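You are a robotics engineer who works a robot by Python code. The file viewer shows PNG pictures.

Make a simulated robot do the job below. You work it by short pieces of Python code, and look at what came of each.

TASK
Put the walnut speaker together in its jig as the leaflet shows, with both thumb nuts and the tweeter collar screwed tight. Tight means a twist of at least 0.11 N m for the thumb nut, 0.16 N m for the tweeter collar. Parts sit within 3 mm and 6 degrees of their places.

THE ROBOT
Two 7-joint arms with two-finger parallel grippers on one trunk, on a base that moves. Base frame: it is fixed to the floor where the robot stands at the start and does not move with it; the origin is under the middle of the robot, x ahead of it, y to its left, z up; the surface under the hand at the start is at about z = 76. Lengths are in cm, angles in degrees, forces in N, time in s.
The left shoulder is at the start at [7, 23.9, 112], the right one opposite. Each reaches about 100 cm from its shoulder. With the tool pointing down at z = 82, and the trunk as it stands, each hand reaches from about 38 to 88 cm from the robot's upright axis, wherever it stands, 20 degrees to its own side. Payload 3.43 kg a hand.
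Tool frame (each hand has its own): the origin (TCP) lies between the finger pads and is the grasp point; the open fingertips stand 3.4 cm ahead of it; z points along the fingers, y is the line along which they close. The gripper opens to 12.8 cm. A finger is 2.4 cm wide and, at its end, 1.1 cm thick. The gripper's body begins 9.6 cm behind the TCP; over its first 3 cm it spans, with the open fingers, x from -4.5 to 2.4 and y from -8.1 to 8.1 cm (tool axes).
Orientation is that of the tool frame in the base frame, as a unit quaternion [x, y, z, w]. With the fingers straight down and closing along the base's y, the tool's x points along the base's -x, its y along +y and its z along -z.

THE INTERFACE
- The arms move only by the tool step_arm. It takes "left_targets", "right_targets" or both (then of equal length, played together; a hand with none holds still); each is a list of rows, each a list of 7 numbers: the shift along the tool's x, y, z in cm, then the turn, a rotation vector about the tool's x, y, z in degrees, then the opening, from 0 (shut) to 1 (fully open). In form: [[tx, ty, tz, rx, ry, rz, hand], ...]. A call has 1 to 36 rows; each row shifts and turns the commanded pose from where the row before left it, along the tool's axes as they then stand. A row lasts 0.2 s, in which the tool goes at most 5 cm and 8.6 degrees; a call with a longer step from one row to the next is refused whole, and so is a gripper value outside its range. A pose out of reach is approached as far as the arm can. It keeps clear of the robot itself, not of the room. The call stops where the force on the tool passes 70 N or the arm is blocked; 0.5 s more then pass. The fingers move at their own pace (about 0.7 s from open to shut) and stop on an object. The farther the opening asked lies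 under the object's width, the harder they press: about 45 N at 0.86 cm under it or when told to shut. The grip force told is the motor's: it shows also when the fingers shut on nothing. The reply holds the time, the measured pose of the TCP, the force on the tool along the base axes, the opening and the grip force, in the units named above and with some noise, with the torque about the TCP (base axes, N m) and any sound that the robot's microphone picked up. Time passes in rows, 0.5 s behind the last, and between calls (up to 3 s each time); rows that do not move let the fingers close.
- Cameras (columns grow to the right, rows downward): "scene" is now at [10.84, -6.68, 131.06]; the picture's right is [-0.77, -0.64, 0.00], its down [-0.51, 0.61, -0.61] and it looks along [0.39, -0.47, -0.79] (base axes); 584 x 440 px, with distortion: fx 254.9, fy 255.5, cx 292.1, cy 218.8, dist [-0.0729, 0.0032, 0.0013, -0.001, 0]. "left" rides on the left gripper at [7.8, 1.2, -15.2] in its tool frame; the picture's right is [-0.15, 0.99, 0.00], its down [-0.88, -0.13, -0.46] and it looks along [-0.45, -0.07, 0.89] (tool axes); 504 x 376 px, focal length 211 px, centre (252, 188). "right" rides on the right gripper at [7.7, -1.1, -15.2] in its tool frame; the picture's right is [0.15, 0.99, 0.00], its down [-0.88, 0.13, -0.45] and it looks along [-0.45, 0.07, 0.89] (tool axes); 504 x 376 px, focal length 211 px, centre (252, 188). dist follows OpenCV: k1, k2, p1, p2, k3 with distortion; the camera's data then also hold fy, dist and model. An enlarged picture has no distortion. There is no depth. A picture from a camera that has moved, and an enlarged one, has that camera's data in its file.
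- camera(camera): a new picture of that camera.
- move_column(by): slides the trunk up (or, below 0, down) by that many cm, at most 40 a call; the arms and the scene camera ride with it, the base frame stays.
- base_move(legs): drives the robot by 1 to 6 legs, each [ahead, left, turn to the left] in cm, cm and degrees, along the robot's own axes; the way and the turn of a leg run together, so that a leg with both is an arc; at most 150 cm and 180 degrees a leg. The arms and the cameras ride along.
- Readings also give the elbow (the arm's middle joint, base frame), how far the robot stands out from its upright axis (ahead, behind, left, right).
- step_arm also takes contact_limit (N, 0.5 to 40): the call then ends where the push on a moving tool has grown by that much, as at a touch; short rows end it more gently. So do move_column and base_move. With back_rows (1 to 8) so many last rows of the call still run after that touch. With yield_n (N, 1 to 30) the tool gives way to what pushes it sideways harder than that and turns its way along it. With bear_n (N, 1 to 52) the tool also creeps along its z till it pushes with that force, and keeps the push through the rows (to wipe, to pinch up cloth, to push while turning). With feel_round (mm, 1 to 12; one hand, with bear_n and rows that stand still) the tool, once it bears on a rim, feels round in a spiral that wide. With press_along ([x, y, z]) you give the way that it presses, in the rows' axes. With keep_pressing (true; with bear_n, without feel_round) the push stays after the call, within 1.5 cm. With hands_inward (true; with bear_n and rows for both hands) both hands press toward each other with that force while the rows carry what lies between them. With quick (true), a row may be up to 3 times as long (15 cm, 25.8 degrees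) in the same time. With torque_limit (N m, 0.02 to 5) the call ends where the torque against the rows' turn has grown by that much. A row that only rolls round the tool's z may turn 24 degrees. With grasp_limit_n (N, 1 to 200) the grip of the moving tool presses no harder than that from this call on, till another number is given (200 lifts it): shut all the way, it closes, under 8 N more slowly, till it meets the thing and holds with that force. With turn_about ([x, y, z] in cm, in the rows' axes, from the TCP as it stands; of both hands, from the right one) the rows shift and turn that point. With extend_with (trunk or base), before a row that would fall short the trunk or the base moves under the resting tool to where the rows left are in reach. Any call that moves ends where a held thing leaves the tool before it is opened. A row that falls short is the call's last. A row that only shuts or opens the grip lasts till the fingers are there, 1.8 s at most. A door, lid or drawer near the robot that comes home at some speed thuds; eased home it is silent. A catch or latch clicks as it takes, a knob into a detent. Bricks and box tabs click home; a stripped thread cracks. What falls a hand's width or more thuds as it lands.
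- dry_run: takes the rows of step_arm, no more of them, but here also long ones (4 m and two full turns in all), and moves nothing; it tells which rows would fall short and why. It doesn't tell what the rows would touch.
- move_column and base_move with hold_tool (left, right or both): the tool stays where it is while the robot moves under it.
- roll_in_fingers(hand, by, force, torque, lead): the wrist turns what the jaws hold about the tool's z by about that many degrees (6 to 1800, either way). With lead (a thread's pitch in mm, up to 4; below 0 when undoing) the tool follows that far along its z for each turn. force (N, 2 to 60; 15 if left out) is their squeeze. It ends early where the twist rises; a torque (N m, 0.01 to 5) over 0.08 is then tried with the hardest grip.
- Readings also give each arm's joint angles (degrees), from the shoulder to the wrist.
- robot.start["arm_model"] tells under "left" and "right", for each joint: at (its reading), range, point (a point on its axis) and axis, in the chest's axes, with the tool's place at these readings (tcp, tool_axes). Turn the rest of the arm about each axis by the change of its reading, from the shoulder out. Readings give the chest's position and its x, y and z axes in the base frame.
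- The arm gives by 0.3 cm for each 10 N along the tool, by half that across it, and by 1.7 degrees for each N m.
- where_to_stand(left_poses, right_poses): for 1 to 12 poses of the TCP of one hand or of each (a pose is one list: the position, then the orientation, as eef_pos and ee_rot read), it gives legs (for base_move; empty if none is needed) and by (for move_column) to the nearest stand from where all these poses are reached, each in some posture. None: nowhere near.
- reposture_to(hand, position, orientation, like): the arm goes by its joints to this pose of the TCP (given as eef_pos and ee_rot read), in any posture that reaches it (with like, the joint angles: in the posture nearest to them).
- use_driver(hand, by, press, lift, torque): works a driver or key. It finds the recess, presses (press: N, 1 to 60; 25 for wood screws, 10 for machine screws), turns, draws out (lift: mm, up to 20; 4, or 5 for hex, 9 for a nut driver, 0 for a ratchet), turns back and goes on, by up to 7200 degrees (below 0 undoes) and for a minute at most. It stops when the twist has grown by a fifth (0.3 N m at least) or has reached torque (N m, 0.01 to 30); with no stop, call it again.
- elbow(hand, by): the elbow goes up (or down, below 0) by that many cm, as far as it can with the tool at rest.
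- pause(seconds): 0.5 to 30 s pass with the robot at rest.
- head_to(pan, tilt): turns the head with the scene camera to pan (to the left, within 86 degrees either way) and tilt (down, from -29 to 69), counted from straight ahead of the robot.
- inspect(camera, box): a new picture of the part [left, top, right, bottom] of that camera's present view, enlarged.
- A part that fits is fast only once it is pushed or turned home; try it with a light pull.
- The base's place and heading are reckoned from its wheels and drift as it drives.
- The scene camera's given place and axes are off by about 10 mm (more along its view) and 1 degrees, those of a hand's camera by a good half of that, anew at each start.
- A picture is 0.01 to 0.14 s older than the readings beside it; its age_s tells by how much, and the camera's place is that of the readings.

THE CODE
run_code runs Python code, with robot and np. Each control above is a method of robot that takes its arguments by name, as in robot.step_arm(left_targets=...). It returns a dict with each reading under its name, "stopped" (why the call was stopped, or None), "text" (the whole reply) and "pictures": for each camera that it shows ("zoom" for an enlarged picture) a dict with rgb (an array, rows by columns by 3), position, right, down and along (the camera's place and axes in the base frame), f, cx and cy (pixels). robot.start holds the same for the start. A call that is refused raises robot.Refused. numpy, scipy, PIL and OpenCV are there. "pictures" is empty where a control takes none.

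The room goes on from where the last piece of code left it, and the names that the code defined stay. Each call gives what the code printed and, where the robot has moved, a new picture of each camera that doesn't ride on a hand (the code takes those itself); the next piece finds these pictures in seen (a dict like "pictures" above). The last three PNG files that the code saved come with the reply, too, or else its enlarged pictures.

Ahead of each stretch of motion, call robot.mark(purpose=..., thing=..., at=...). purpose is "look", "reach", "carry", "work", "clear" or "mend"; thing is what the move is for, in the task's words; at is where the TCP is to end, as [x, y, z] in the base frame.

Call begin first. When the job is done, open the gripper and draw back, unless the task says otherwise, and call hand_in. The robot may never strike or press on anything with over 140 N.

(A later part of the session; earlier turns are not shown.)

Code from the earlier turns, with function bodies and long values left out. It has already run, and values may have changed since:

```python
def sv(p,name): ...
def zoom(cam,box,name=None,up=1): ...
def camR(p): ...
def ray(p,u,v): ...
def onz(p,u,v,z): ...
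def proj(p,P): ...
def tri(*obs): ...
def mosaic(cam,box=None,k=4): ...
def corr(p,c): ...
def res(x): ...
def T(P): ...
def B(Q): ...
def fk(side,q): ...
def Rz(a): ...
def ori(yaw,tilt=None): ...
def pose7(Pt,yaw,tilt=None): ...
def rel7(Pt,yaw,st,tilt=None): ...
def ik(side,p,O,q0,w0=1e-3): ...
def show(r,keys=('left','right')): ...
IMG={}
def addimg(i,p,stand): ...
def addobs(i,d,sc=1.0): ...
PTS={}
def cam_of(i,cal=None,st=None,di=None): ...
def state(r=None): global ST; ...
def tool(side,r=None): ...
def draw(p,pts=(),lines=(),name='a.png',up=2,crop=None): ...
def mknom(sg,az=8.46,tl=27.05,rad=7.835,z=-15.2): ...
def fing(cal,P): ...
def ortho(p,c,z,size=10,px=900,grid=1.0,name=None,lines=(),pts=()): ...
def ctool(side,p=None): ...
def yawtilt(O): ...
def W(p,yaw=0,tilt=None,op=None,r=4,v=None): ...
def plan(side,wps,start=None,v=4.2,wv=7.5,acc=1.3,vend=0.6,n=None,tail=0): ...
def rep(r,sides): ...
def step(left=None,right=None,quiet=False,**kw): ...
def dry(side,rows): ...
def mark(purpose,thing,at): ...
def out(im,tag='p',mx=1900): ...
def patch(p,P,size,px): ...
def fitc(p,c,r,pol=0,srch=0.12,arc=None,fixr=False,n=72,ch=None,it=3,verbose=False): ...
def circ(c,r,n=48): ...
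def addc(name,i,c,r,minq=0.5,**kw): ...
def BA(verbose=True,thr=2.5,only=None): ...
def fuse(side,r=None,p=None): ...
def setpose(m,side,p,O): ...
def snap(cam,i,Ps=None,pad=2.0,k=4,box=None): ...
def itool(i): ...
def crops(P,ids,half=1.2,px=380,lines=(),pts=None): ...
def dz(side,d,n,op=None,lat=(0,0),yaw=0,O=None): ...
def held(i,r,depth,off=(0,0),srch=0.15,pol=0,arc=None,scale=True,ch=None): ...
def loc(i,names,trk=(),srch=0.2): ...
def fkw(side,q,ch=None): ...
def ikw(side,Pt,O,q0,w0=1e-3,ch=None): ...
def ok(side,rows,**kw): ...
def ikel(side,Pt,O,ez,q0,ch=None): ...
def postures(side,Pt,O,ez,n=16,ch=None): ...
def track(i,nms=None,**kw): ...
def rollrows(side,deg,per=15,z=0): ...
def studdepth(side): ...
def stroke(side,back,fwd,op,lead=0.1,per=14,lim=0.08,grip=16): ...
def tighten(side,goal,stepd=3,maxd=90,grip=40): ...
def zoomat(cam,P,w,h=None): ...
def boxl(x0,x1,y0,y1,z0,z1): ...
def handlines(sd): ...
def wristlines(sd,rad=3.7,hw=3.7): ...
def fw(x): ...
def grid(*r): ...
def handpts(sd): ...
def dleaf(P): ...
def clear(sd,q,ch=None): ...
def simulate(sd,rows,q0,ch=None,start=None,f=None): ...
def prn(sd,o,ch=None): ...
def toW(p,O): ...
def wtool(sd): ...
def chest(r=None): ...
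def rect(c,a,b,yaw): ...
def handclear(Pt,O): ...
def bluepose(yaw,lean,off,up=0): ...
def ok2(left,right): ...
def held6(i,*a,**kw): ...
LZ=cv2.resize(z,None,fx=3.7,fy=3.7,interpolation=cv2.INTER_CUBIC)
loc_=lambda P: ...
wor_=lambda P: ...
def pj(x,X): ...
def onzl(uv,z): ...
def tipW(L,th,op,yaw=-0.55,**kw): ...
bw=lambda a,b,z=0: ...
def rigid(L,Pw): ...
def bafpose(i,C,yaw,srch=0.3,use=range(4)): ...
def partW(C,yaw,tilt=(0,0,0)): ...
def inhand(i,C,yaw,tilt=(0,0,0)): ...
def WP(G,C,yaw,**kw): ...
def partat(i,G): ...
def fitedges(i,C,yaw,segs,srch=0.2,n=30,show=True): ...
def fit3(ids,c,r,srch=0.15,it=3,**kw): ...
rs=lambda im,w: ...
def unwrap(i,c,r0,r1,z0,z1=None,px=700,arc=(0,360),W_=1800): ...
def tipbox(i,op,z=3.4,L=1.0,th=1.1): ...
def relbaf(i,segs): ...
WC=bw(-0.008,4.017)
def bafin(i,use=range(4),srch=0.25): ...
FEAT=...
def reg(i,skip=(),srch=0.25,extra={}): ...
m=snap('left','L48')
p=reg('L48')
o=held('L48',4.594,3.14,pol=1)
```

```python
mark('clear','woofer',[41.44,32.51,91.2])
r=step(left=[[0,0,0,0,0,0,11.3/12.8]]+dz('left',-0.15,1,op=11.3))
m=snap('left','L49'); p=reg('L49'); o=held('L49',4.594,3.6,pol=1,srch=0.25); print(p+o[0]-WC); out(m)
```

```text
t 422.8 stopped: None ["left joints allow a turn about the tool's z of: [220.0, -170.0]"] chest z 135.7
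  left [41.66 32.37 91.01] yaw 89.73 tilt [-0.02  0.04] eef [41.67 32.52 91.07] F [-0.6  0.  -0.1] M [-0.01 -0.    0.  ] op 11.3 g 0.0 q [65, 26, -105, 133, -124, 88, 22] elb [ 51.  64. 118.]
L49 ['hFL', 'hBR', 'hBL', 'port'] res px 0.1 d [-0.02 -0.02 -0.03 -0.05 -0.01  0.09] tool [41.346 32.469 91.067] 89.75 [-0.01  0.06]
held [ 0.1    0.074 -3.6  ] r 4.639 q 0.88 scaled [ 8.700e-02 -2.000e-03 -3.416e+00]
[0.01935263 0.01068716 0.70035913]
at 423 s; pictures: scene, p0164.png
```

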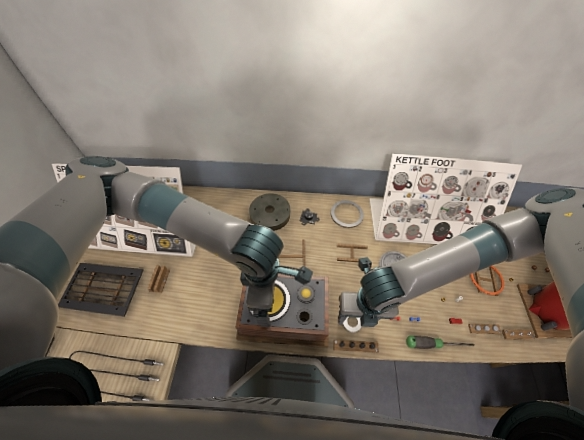

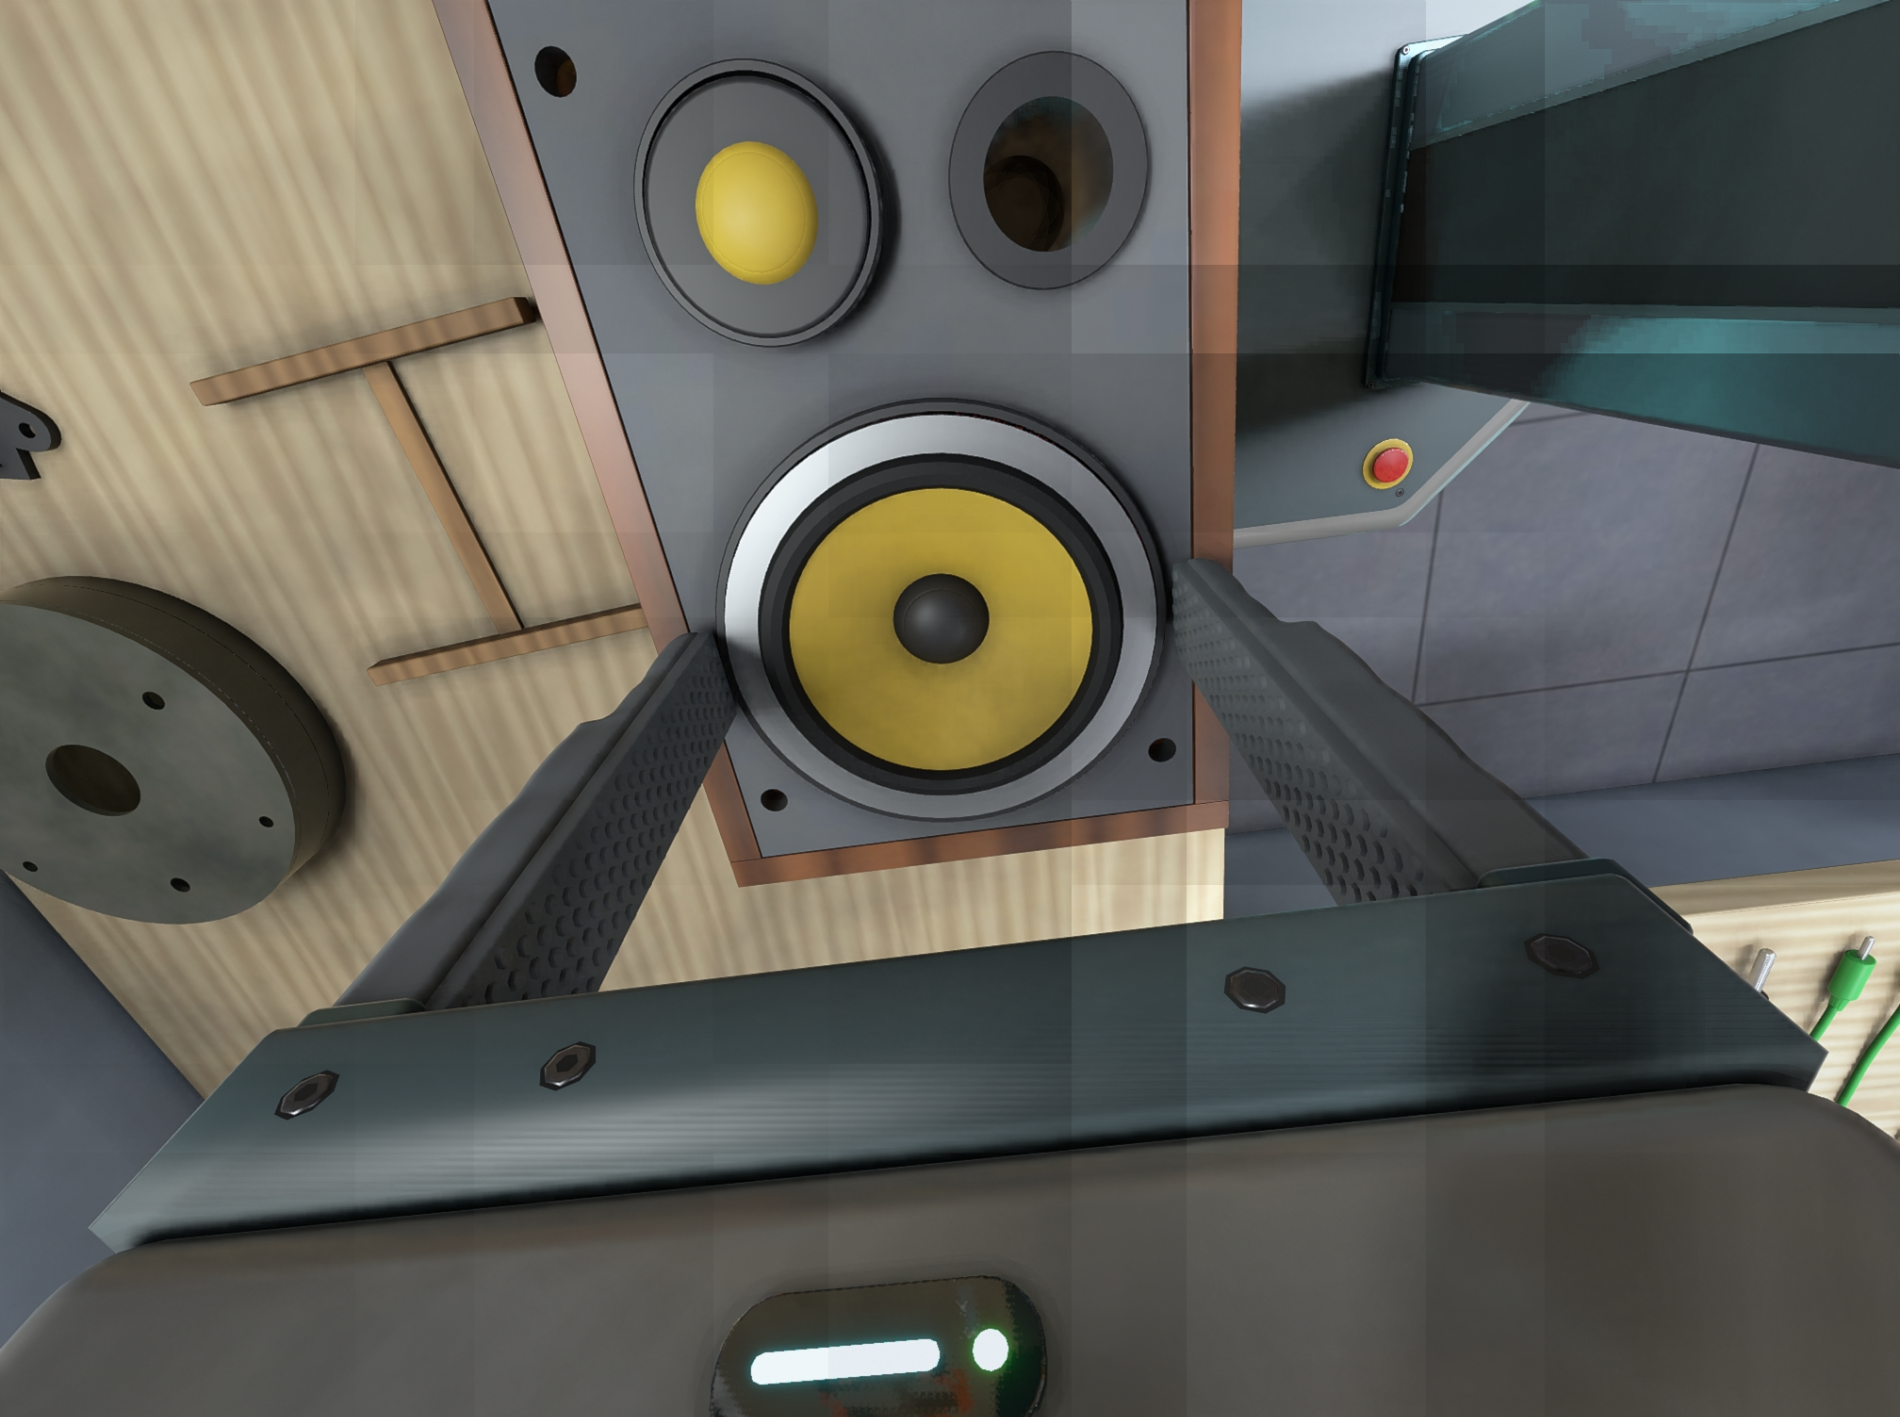

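```python
import os,glob
print([(k,IMG[k]['cam'],IMG[k]['rgb'].shape[:2]) for k in IMG][:200])
fs=sorted(glob.glob('*.png'),key=os.path.getmtime); print(len(fs)); print([f for f in fs if 'zoom' not in f][:80])
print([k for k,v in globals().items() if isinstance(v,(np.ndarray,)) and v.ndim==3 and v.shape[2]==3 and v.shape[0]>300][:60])
```

```text
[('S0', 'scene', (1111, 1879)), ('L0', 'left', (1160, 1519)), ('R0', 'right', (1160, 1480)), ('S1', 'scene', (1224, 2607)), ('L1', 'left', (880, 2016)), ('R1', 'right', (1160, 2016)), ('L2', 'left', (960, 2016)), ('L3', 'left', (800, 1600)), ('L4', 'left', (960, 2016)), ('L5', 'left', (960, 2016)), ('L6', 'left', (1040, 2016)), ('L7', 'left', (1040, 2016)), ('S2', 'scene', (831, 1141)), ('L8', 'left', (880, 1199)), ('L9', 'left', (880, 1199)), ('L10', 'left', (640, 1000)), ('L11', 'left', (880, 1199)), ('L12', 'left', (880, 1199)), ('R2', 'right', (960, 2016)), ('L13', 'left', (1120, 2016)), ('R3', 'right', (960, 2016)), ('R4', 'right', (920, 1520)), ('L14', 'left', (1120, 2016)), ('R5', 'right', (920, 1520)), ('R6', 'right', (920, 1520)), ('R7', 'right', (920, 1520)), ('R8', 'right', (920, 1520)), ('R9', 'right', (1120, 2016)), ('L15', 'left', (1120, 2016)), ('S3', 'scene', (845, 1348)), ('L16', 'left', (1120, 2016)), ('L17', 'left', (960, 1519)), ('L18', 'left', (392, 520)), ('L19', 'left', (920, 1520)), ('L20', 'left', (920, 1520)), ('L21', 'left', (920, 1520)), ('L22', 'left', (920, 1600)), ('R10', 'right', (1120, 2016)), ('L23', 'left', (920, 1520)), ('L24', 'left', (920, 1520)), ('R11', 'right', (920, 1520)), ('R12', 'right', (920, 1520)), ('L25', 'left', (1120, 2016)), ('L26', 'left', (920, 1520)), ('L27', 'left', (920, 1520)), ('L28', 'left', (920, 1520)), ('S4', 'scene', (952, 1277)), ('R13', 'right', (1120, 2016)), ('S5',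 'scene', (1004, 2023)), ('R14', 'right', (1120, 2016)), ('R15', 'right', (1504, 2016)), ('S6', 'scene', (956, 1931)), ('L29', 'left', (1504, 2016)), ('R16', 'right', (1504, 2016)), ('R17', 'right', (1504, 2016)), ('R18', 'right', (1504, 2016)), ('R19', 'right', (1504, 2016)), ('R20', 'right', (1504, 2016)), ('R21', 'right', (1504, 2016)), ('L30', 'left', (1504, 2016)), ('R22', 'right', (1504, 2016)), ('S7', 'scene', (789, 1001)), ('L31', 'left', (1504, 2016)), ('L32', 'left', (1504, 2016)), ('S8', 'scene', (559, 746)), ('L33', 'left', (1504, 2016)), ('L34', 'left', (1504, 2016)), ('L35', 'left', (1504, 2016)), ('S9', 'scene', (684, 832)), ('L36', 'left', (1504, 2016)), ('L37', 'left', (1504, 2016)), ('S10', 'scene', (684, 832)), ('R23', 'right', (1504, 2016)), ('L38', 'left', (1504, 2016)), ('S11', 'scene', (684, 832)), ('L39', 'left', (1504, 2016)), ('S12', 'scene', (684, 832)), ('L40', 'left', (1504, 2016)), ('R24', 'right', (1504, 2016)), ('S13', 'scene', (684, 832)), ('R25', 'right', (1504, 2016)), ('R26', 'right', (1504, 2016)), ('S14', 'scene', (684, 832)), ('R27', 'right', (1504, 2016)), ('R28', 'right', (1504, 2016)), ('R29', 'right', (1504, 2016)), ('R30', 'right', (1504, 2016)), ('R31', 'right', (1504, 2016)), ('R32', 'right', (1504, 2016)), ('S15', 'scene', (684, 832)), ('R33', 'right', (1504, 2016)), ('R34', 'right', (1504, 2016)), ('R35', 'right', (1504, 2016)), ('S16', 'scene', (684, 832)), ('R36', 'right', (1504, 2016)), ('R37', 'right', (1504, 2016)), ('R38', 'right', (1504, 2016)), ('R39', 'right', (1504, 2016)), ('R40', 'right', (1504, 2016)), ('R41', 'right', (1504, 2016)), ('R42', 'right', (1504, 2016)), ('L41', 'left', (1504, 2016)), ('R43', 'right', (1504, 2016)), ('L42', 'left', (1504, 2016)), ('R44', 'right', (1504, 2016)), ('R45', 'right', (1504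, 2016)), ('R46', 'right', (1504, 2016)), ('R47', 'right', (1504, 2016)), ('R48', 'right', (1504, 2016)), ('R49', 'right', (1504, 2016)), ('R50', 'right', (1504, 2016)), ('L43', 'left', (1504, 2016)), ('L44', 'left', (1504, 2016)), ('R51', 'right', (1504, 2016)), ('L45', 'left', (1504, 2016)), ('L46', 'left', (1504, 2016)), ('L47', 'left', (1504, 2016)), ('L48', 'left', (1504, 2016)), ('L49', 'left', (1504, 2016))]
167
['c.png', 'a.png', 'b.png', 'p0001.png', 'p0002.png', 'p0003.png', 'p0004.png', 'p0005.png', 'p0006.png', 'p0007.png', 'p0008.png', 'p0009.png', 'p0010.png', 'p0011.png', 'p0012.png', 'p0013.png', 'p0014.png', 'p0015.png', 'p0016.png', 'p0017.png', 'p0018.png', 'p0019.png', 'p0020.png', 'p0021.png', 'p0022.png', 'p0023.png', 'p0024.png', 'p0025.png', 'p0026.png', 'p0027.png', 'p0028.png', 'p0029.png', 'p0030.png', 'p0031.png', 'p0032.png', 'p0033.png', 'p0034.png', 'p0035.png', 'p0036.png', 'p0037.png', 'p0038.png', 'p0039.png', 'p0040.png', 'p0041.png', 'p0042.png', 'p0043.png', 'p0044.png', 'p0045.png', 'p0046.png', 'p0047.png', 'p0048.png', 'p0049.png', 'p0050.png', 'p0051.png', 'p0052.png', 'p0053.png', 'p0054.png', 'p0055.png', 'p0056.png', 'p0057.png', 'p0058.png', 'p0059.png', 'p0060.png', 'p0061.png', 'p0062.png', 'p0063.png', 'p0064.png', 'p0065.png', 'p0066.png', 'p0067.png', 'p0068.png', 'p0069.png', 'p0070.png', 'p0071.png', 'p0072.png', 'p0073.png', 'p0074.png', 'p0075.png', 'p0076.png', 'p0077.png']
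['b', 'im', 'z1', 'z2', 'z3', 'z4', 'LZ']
at 423 s; pictures: none, as the robot has not moved
```

```python
print(LZ.shape); out(LZ); out(IMG['L30']); out(IMG['L29'])
```

```text
(1391, 1865, 3)
at 423 s; pictures: p0165.png, p0166.png, p0167.png
```

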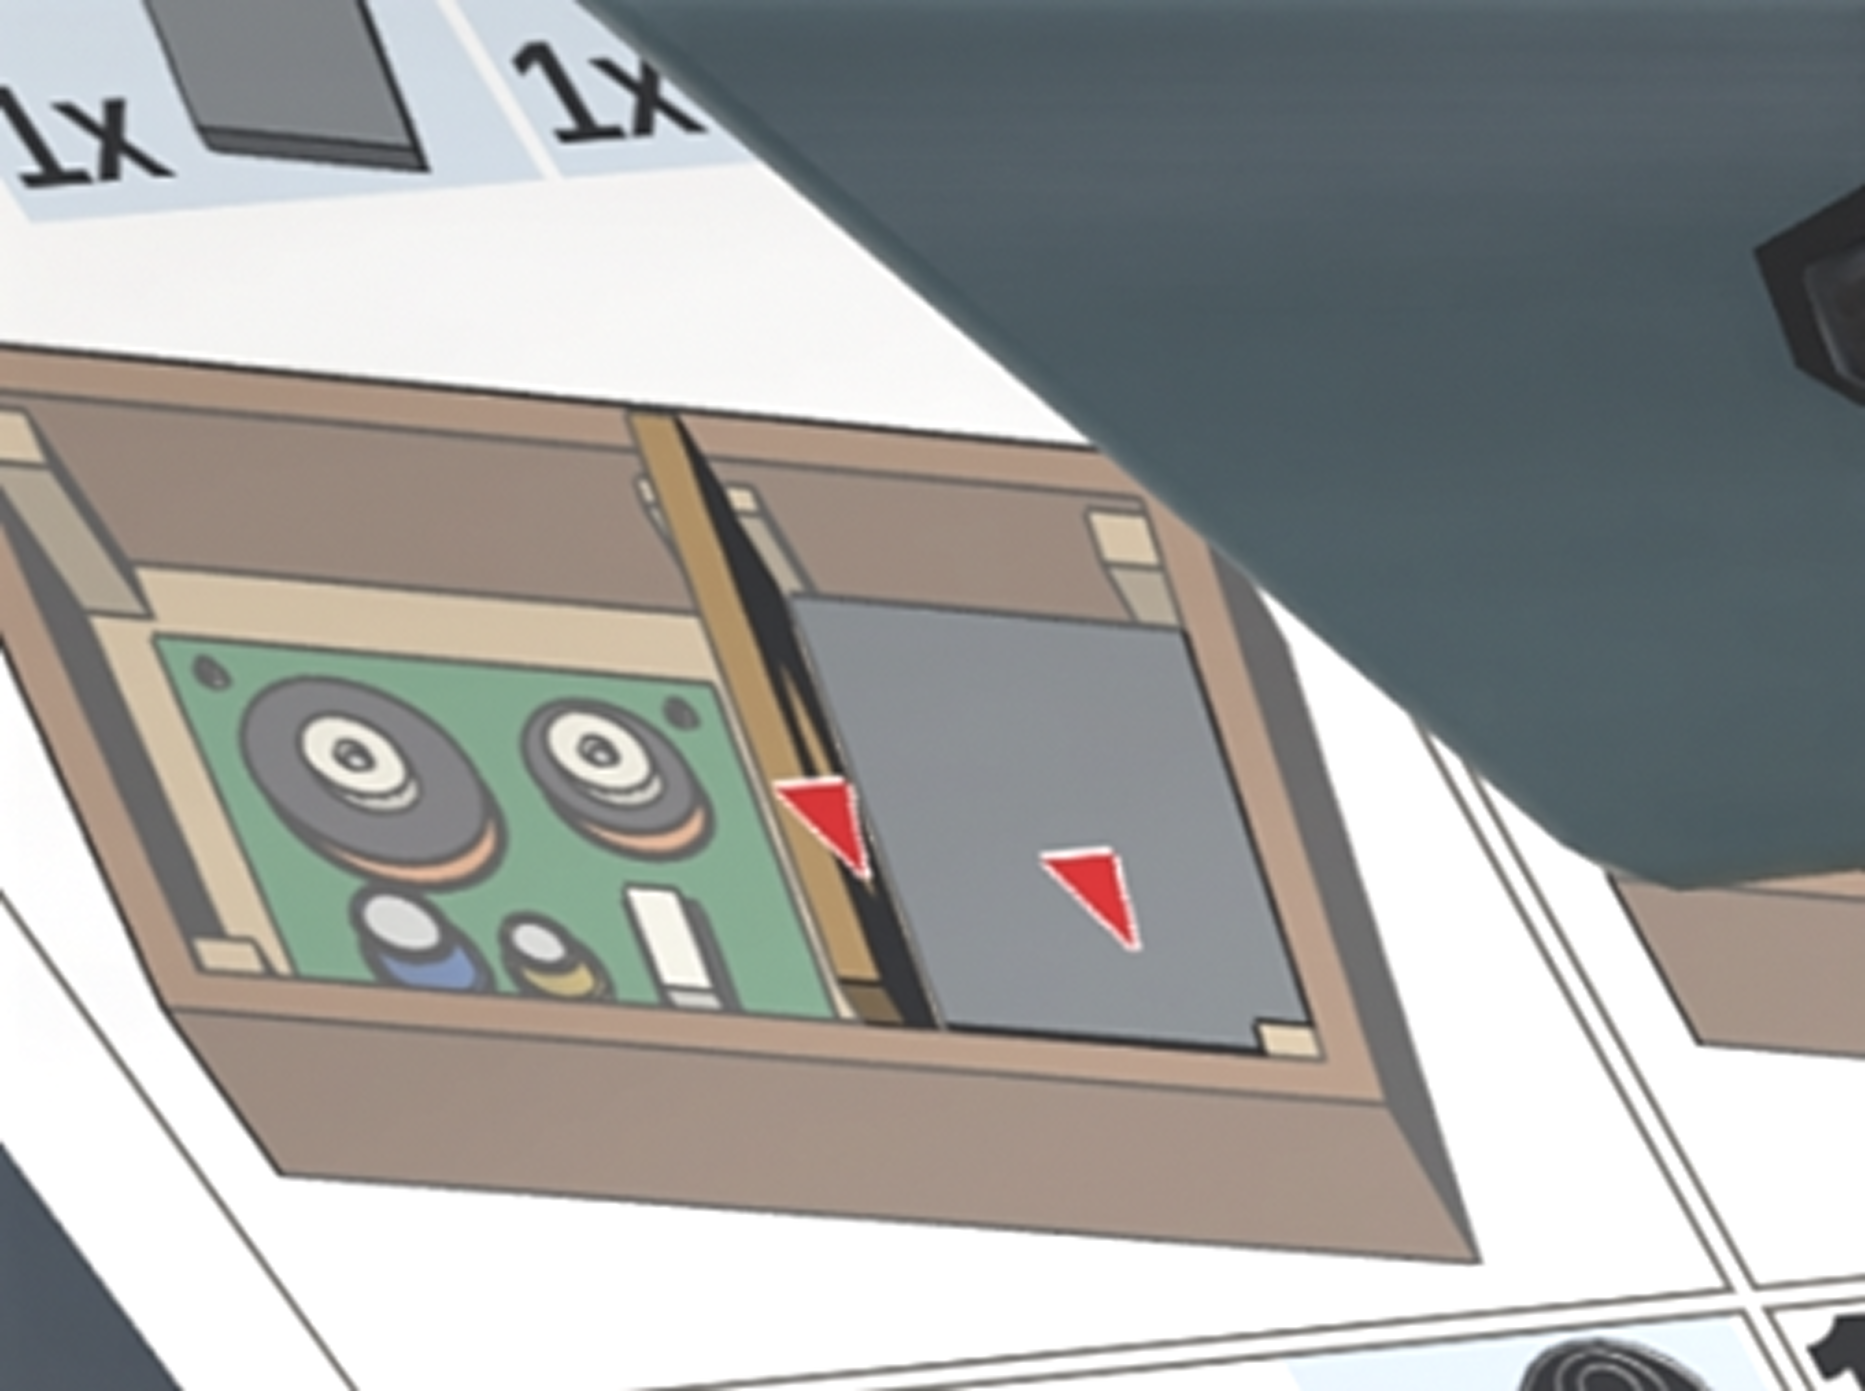

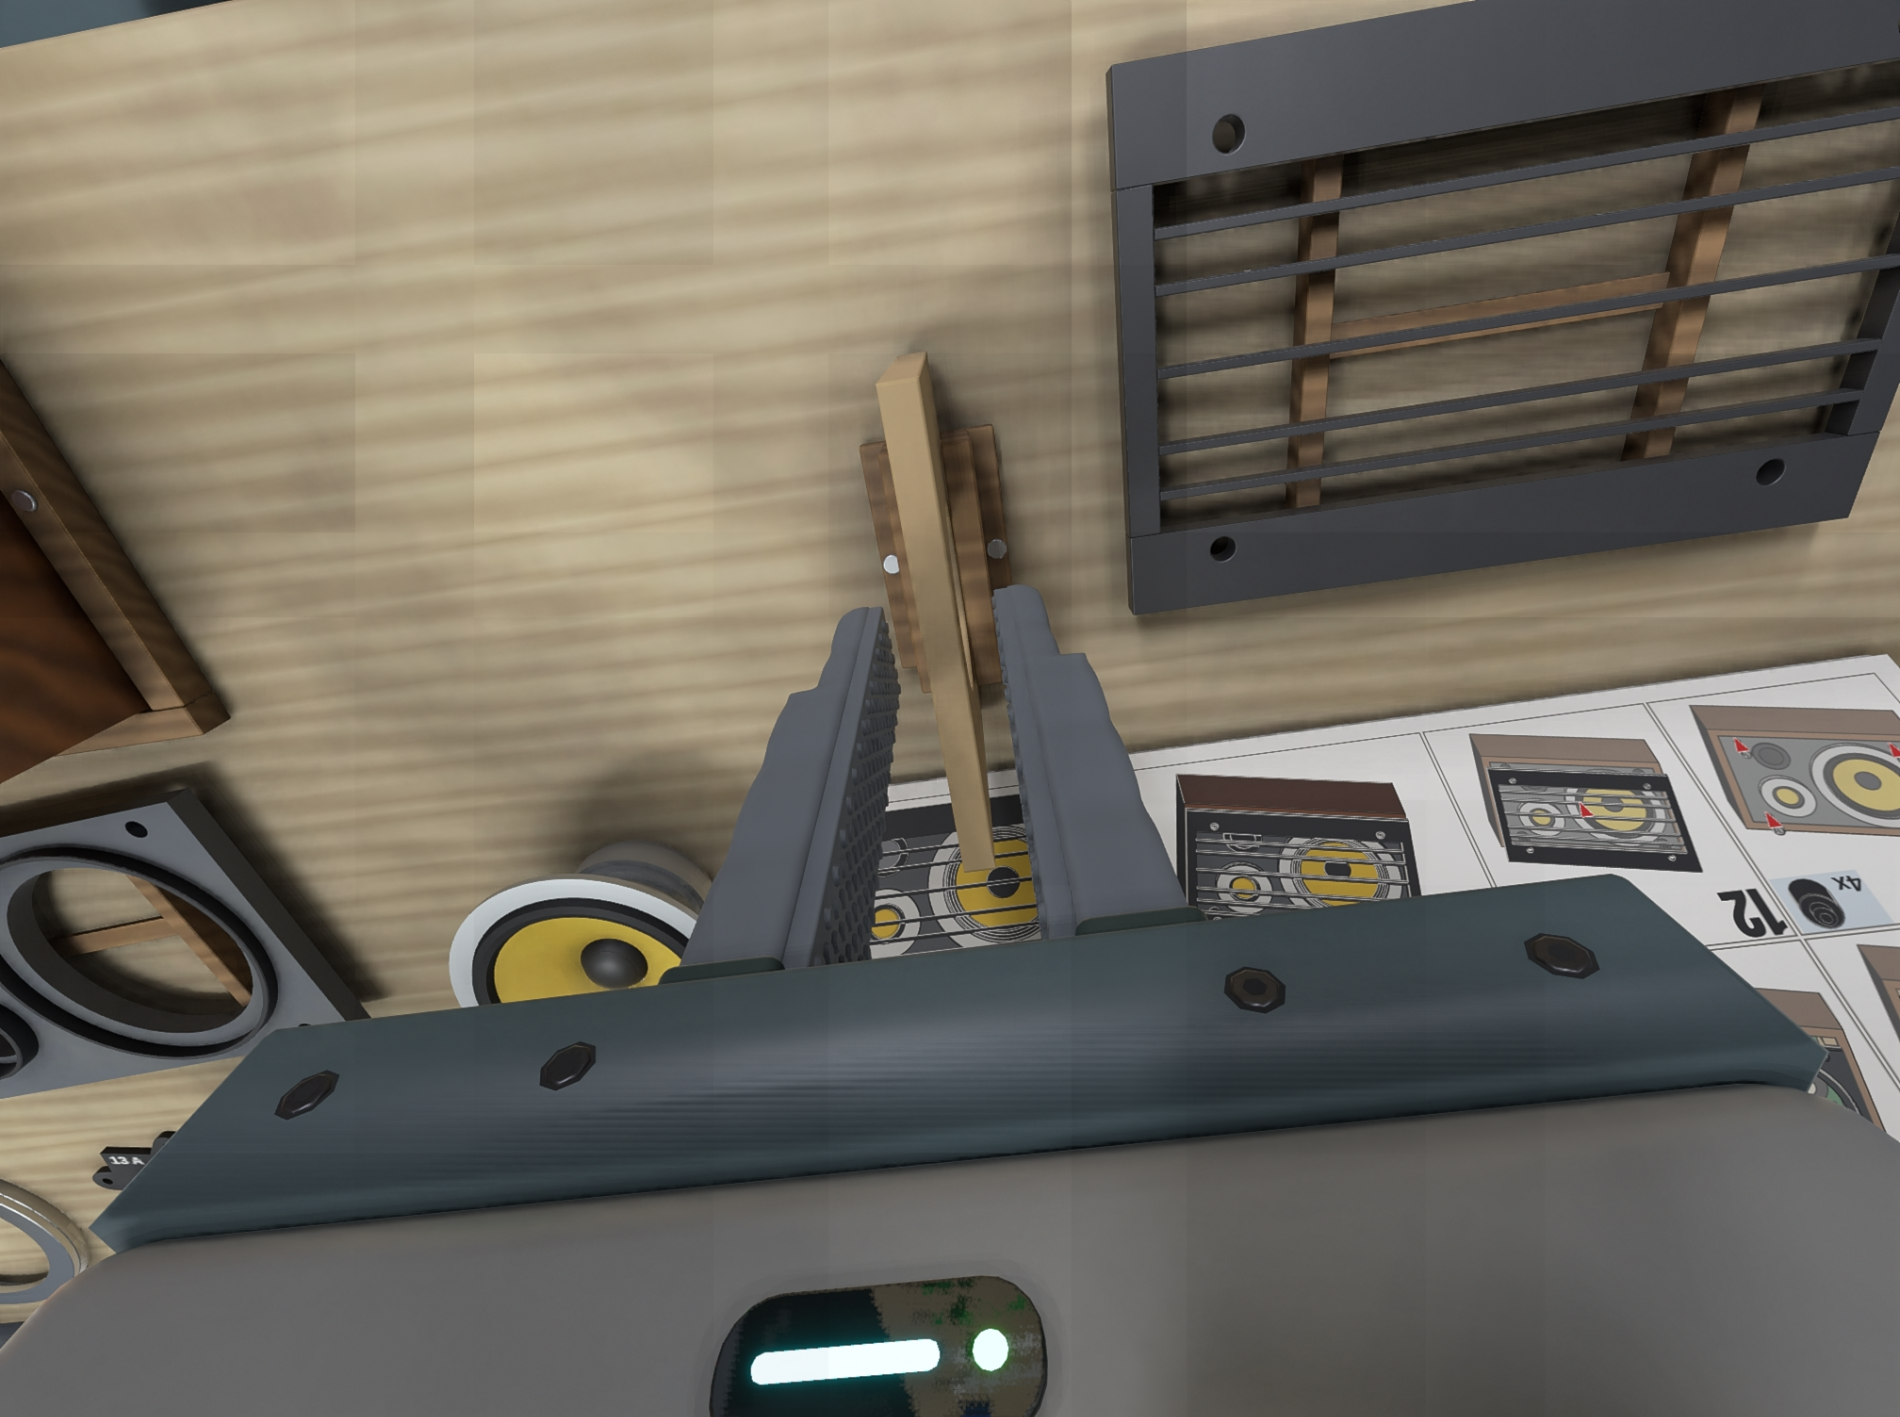

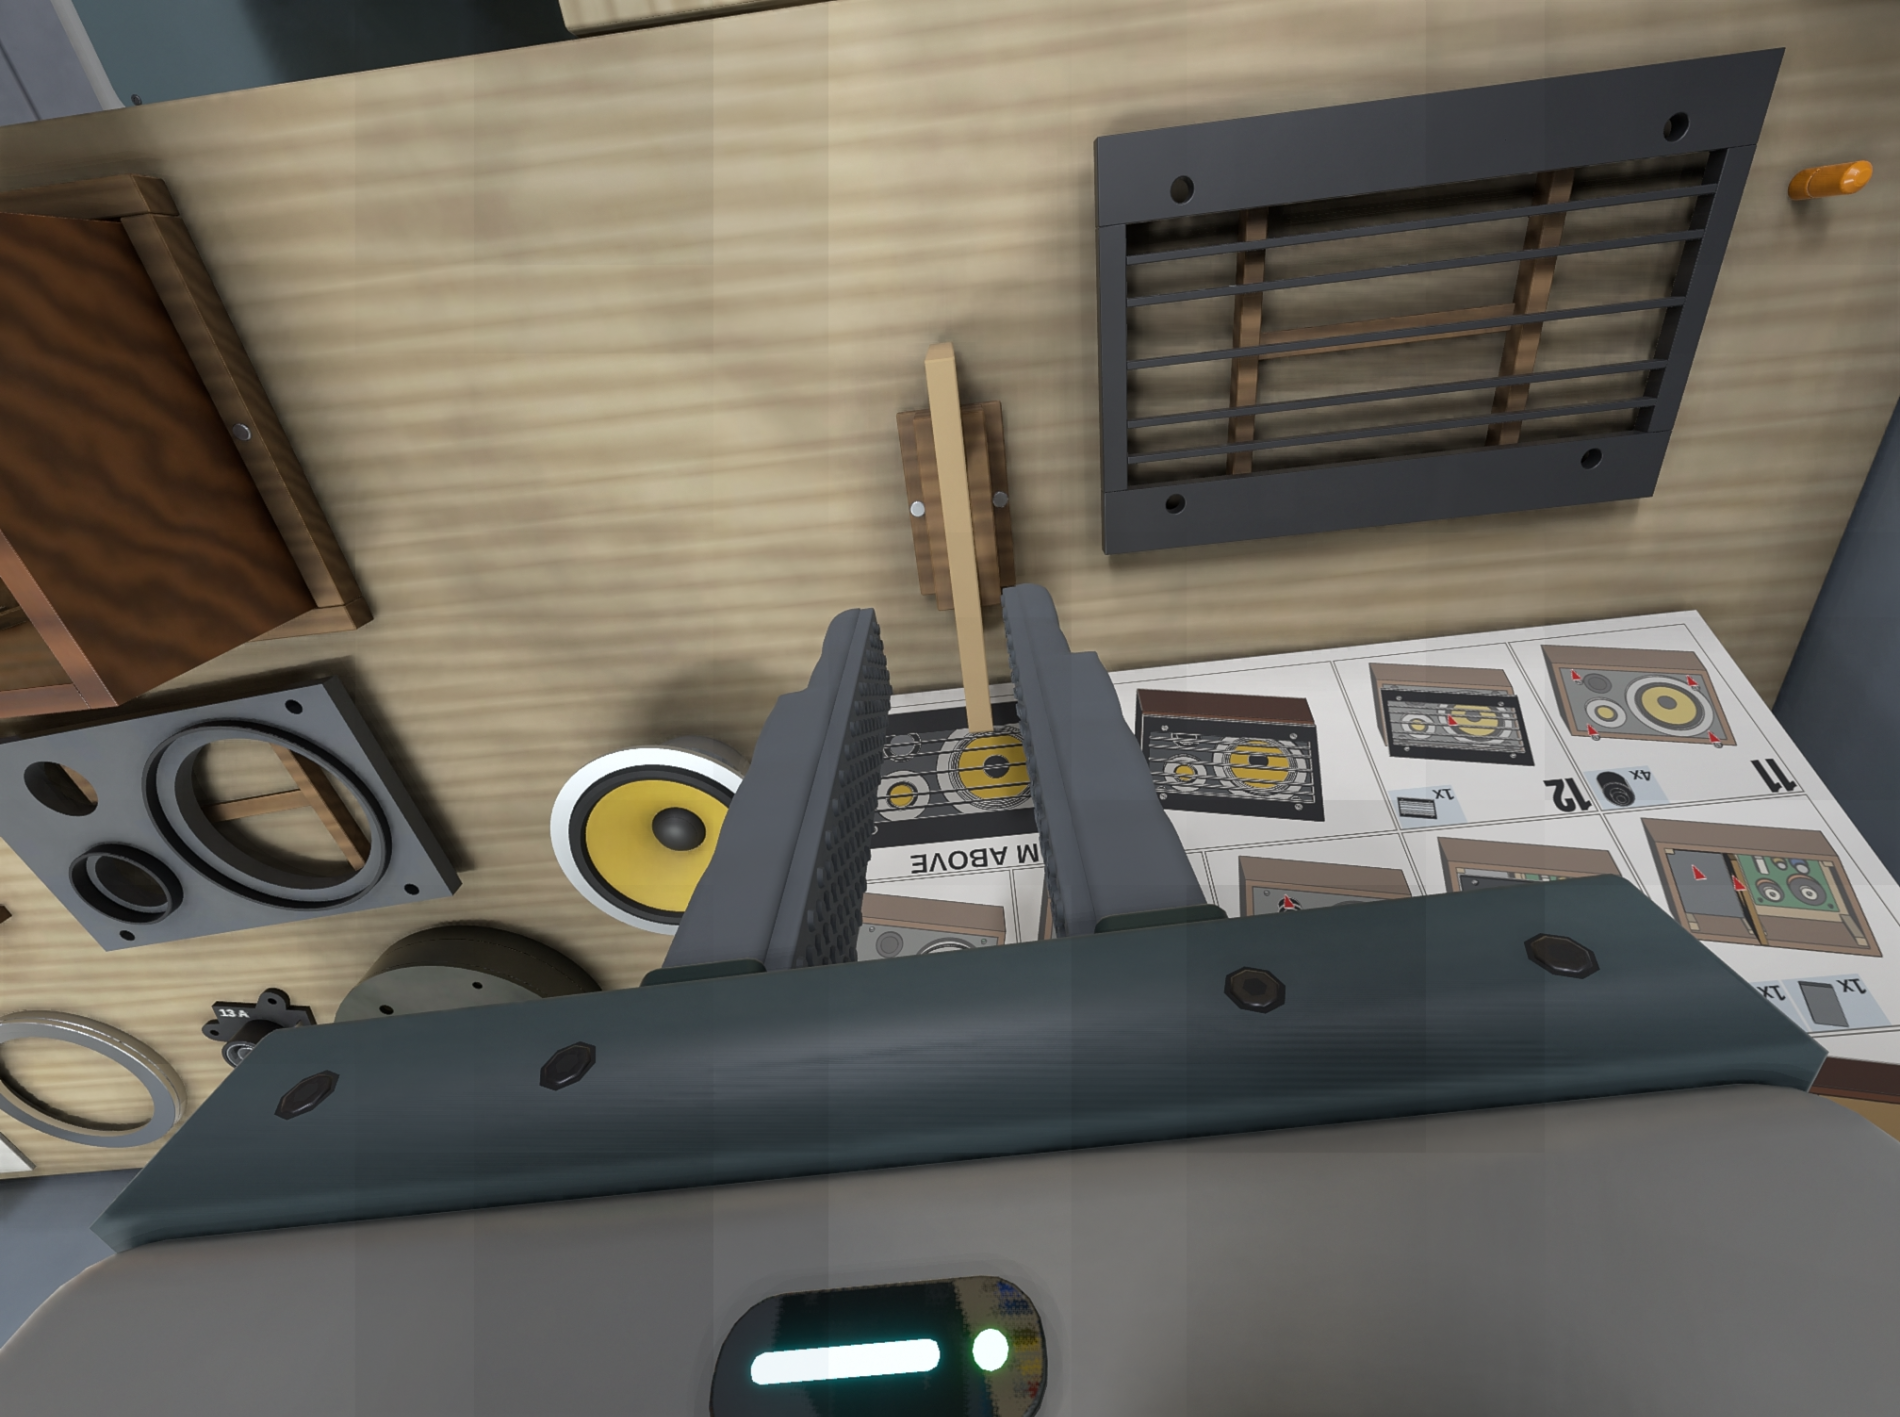

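```python
mark('work','woofer',[41.43,32.46,91.0])
r=step(left=dz('left',-0.3,1,op=11.3,lat=(0.08,0))+[[0,0,0,0,0,0,9.45/12.8]])
r=step(left=dz('left',0.75,5,op=9.45),contact_limit=6)
m=snap('left','L50'); p=reg('L50'); o=held('L50',4.594,3.45,pol=1,srch=0.25); print(p+o[0]-WC); out(m)
```

```text
t 423.5 stopped: None ["left joints allow a turn about the tool's z of: [220.0, -170.0]"] chest z 135.7
  left [41.74 32.44 91.38] yaw 89.70 tilt [-0.01  0.17] eef [41.77 32.33 91.43] F [ 0.8 -0.7  0.4] M [ 0.01 -0.04  0.01] op 9.42 g 0.1 q [65, 26, -104, 133, -123, 88, 22] elb [ 51.  64. 119.]
t 425.1 stopped: stopped in row 5 (left hand): the force on the tool changed by as much as was asked; the commanded pose now lies on the row's line, as far along as the tool got ["left joints allow a turn about the tool's z of: [220.0, -170.0]", "stopped in row 5 (left hand): the force on the tool changed by as much as was asked; the commanded pose now lies on the row's line, as far along as the tool got"] chest z 135.68
  left [41.83 32.38 91.09] yaw 89.76 tilt [0.12 0.11] eef [41.79 32.38 91.11] F [ 0.2  0.2 -0.3] M [0.01 0.02 0.01] op 9.42 g 0.2 q [65, 26, -104, 133, -124, 88, 21] elb [ 51.  65. 118.]
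L50 ['hFL', 'hBR', 'hBL', 'port'] res px 0.1 d [ 0.02  0.05 -0.01 -0.02 -0.07  0.11] tool [41.483 32.469 91.137] 89.78 [0.03 0.11]
held [-0.051 -0.016 -3.45 ] r 4.586 q 0.85 scaled [-4.900e-02 -3.000e-03 -3.481e+00]
[0.02032211 0.00905285 0.70553615]
at 425 s; pictures: scene, p0168.png
```

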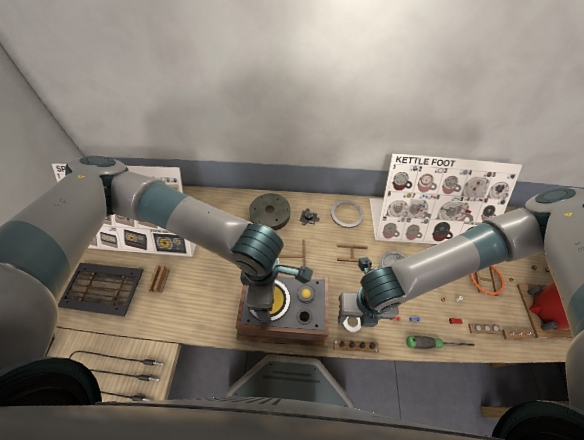

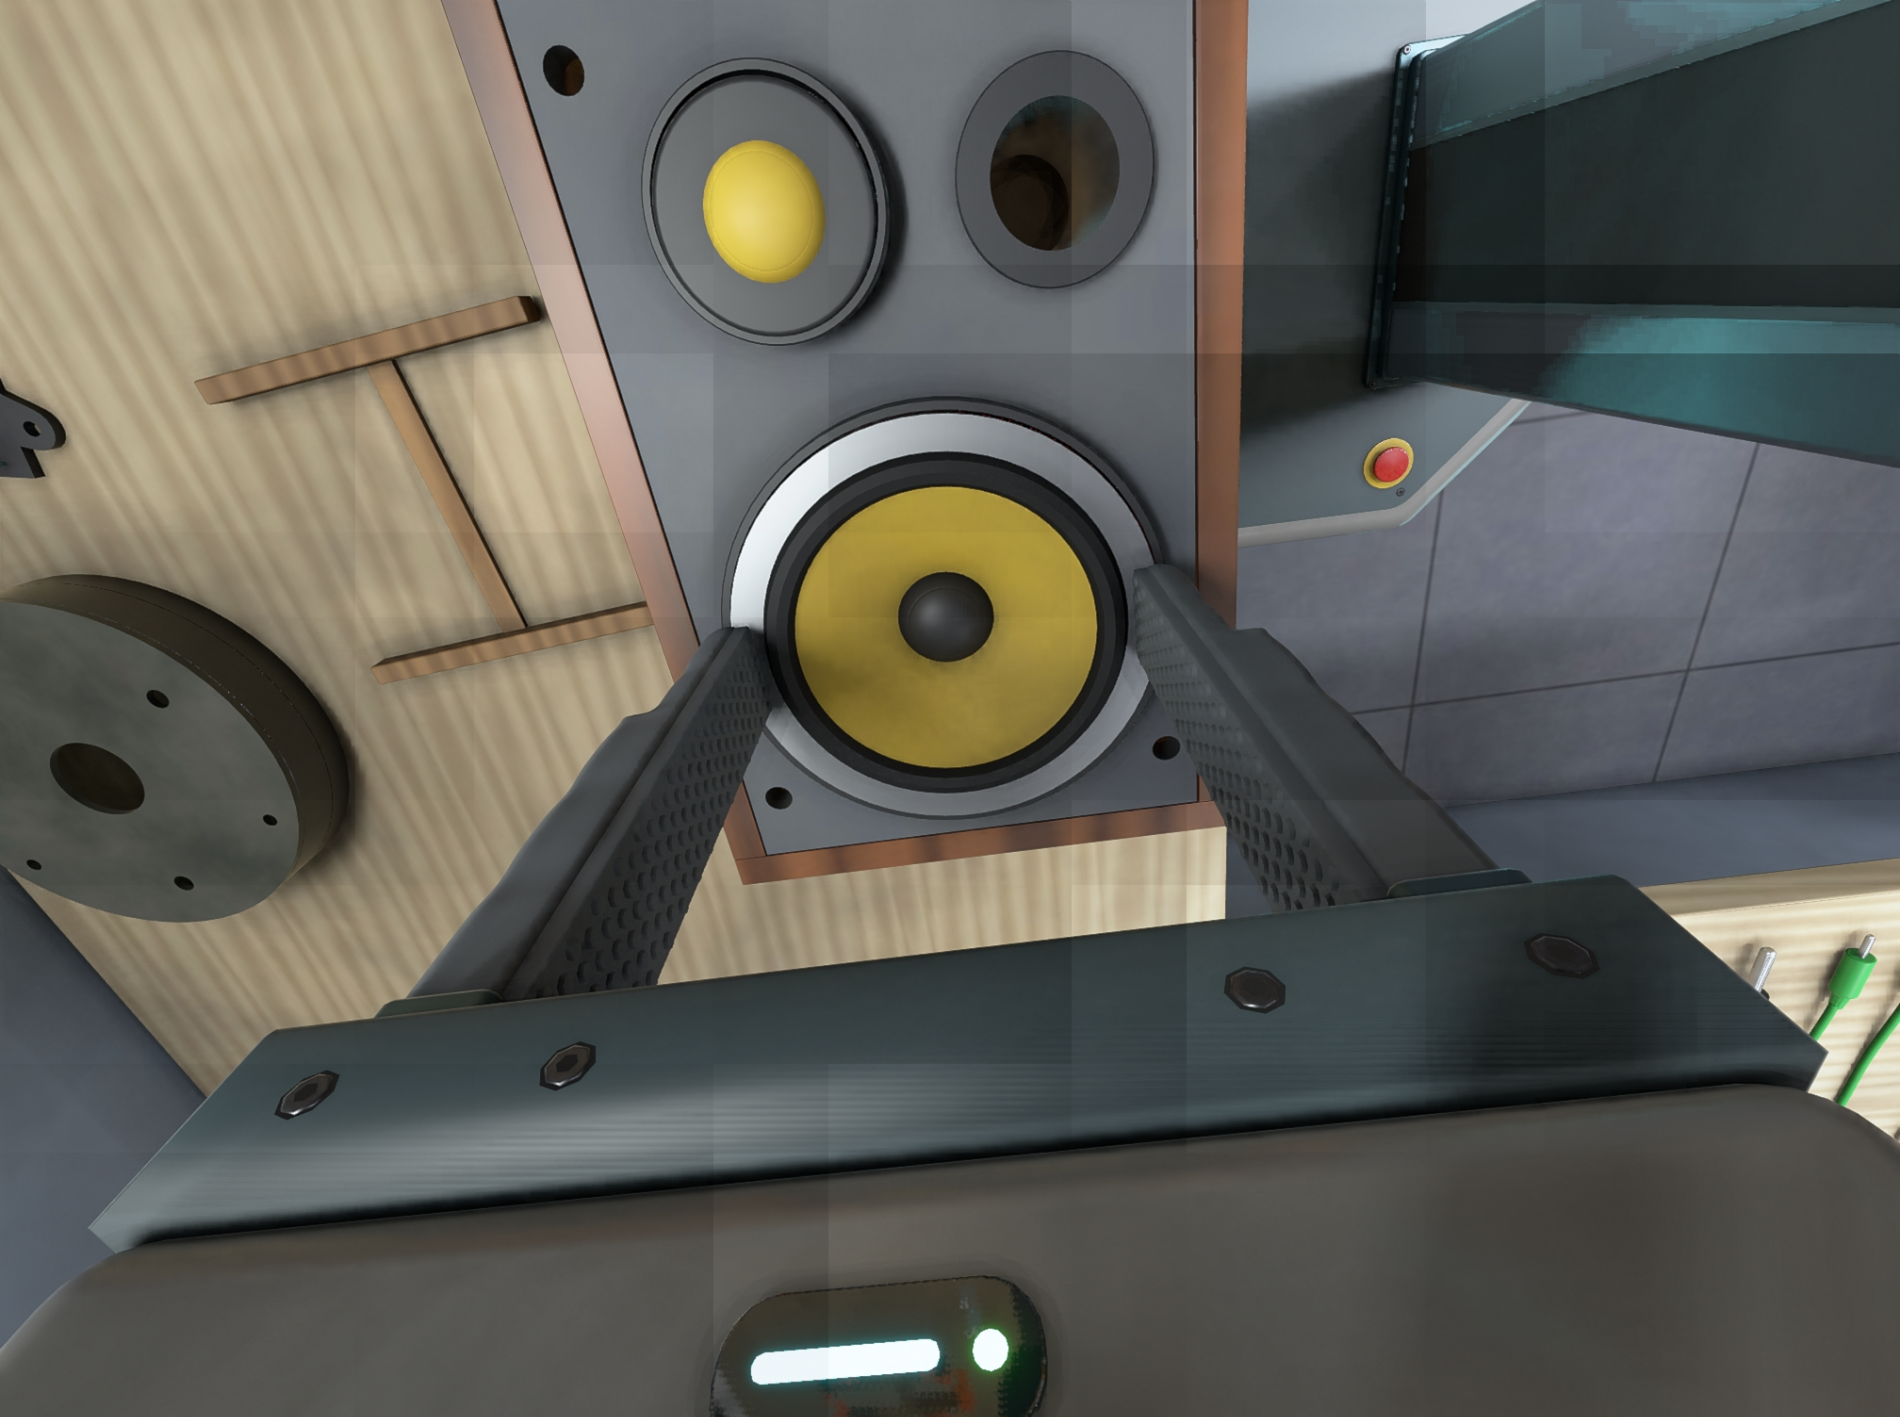

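```python
print(T(PTS['gh']))
out(np.hstack([ortho(cam_of(i),(43.5,87),77.7,size=28,px=950,grid=2) for i in('L29','L30')]))
```

```text
[38.00643322 78.50421144 77.75373891]
at 425 s; pictures: p0169.png
```

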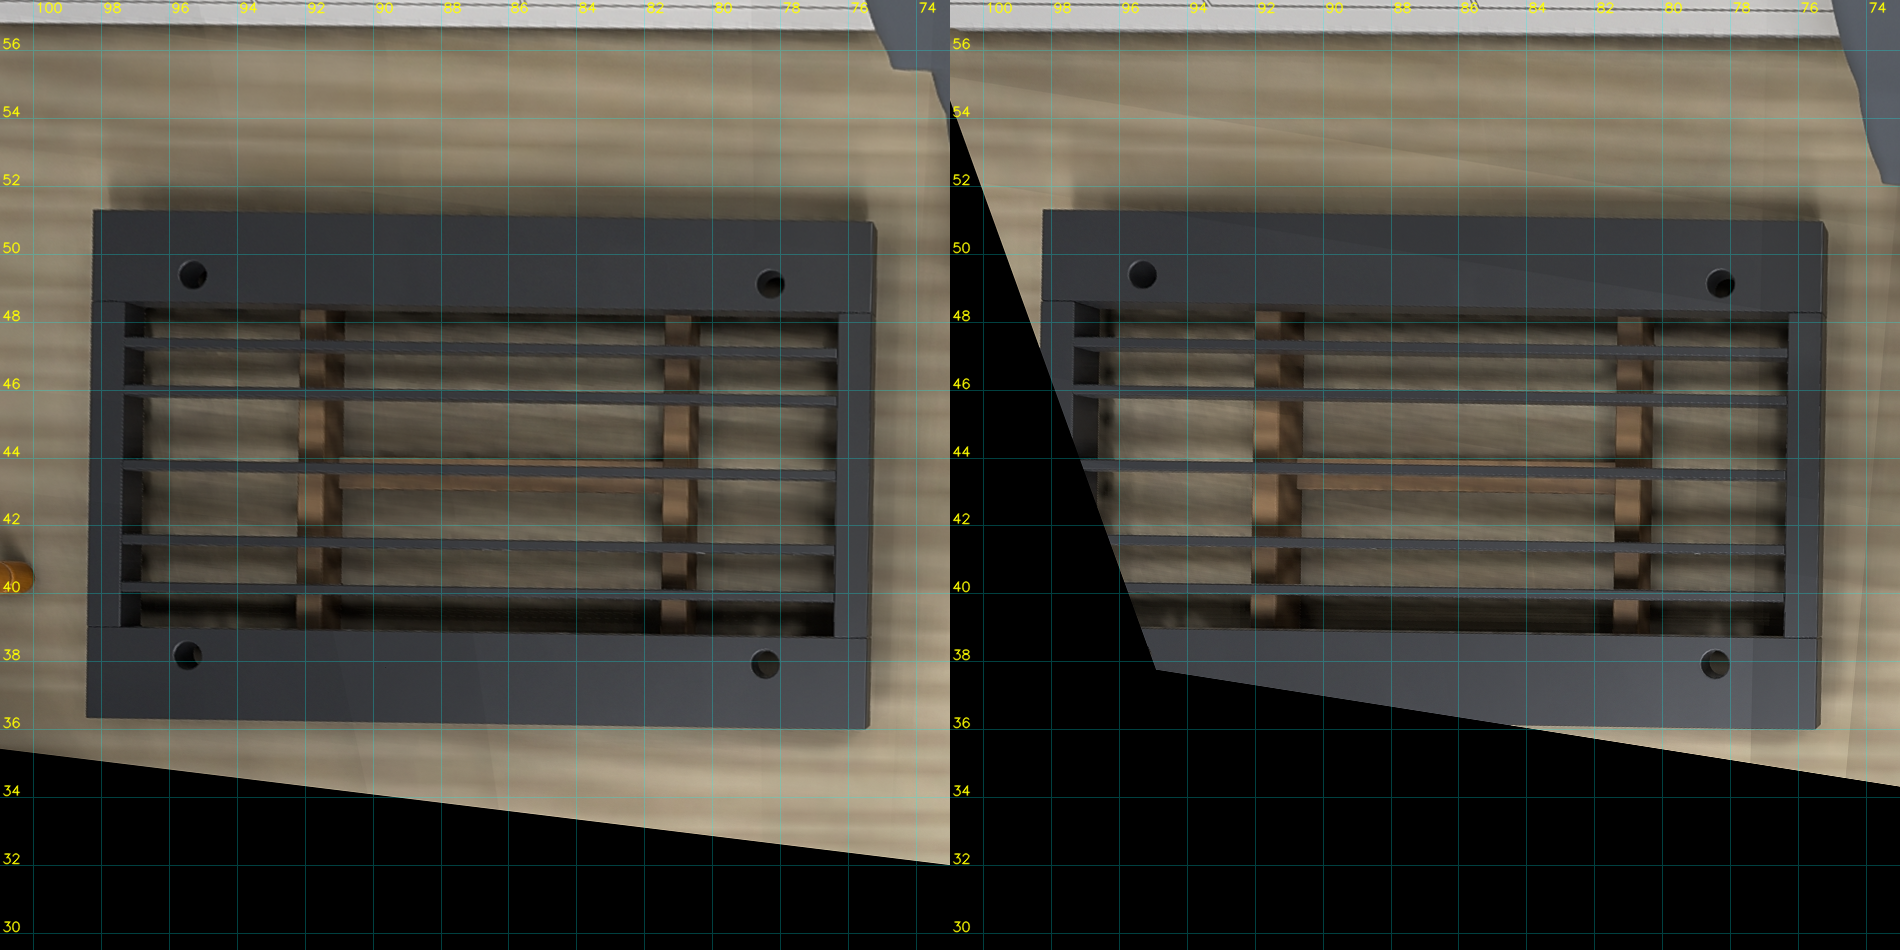

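```python
G0=[(37.9,78.45),(49.12,78.3),(49.4,95.3),(38.15,95.45)]
Hs=[]
for g in G0:
    cs=[]
    for i in('L29','L30'):
        cc,rr,q=fitc(cam_of(i),[*g,77.72],0.41,srch=0.15); print(i,cc.round(3),round(rr,3),round(q,2))
        if q>0.7: cs.append(cc)
    Hs.append(np.mean(cs,0))
x=rigid([(-5.6,-8.5),(5.6,-8.5),(5.6,8.5),(-5.6,8.5)],Hs); print(x)
GC=np.r_[x[0],77.72]; GY=x[1]
gw=lambda a,b,z=0:GC+Rz(GY)@np.array([a,b,z])
out(np.vstack([crops(gw(0,10.5,-0.3),['L29','S6'],half=3,px=900),crops(gw(3,10.5,-0.3),['L30','L29'],half=3,px=900)]))
```

```text
L29 [37.915 78.432 77.72 ] 0.419 0.99
L30 [37.919 78.434 77.72 ] 0.422 0.99
L29 [49.11  78.278 77.72 ] 0.409 0.96
L30 [49.126 78.272 77.72 ] 0.411 0.99
L29 [49.38  95.288 77.72 ] 0.403 0.99
L30 [49.388 95.293 77.72 ] 0.403 1.0
L29 [38.176 95.439 77.72 ] 0.41 1.0
L30 [37.226 98.026 77.72 ] 3.118 0.1
(array([43.64870405, 86.85939814]), np.float64(-0.8540422898421551), np.float64(1.0006801406072947), array([[-0.01, -0.01],
       [-0.  , -0.  ],
       [ 0.01,  0.02],
       [-0.  , -0.  ]]))
at 425 s; pictures: p0170.png
```

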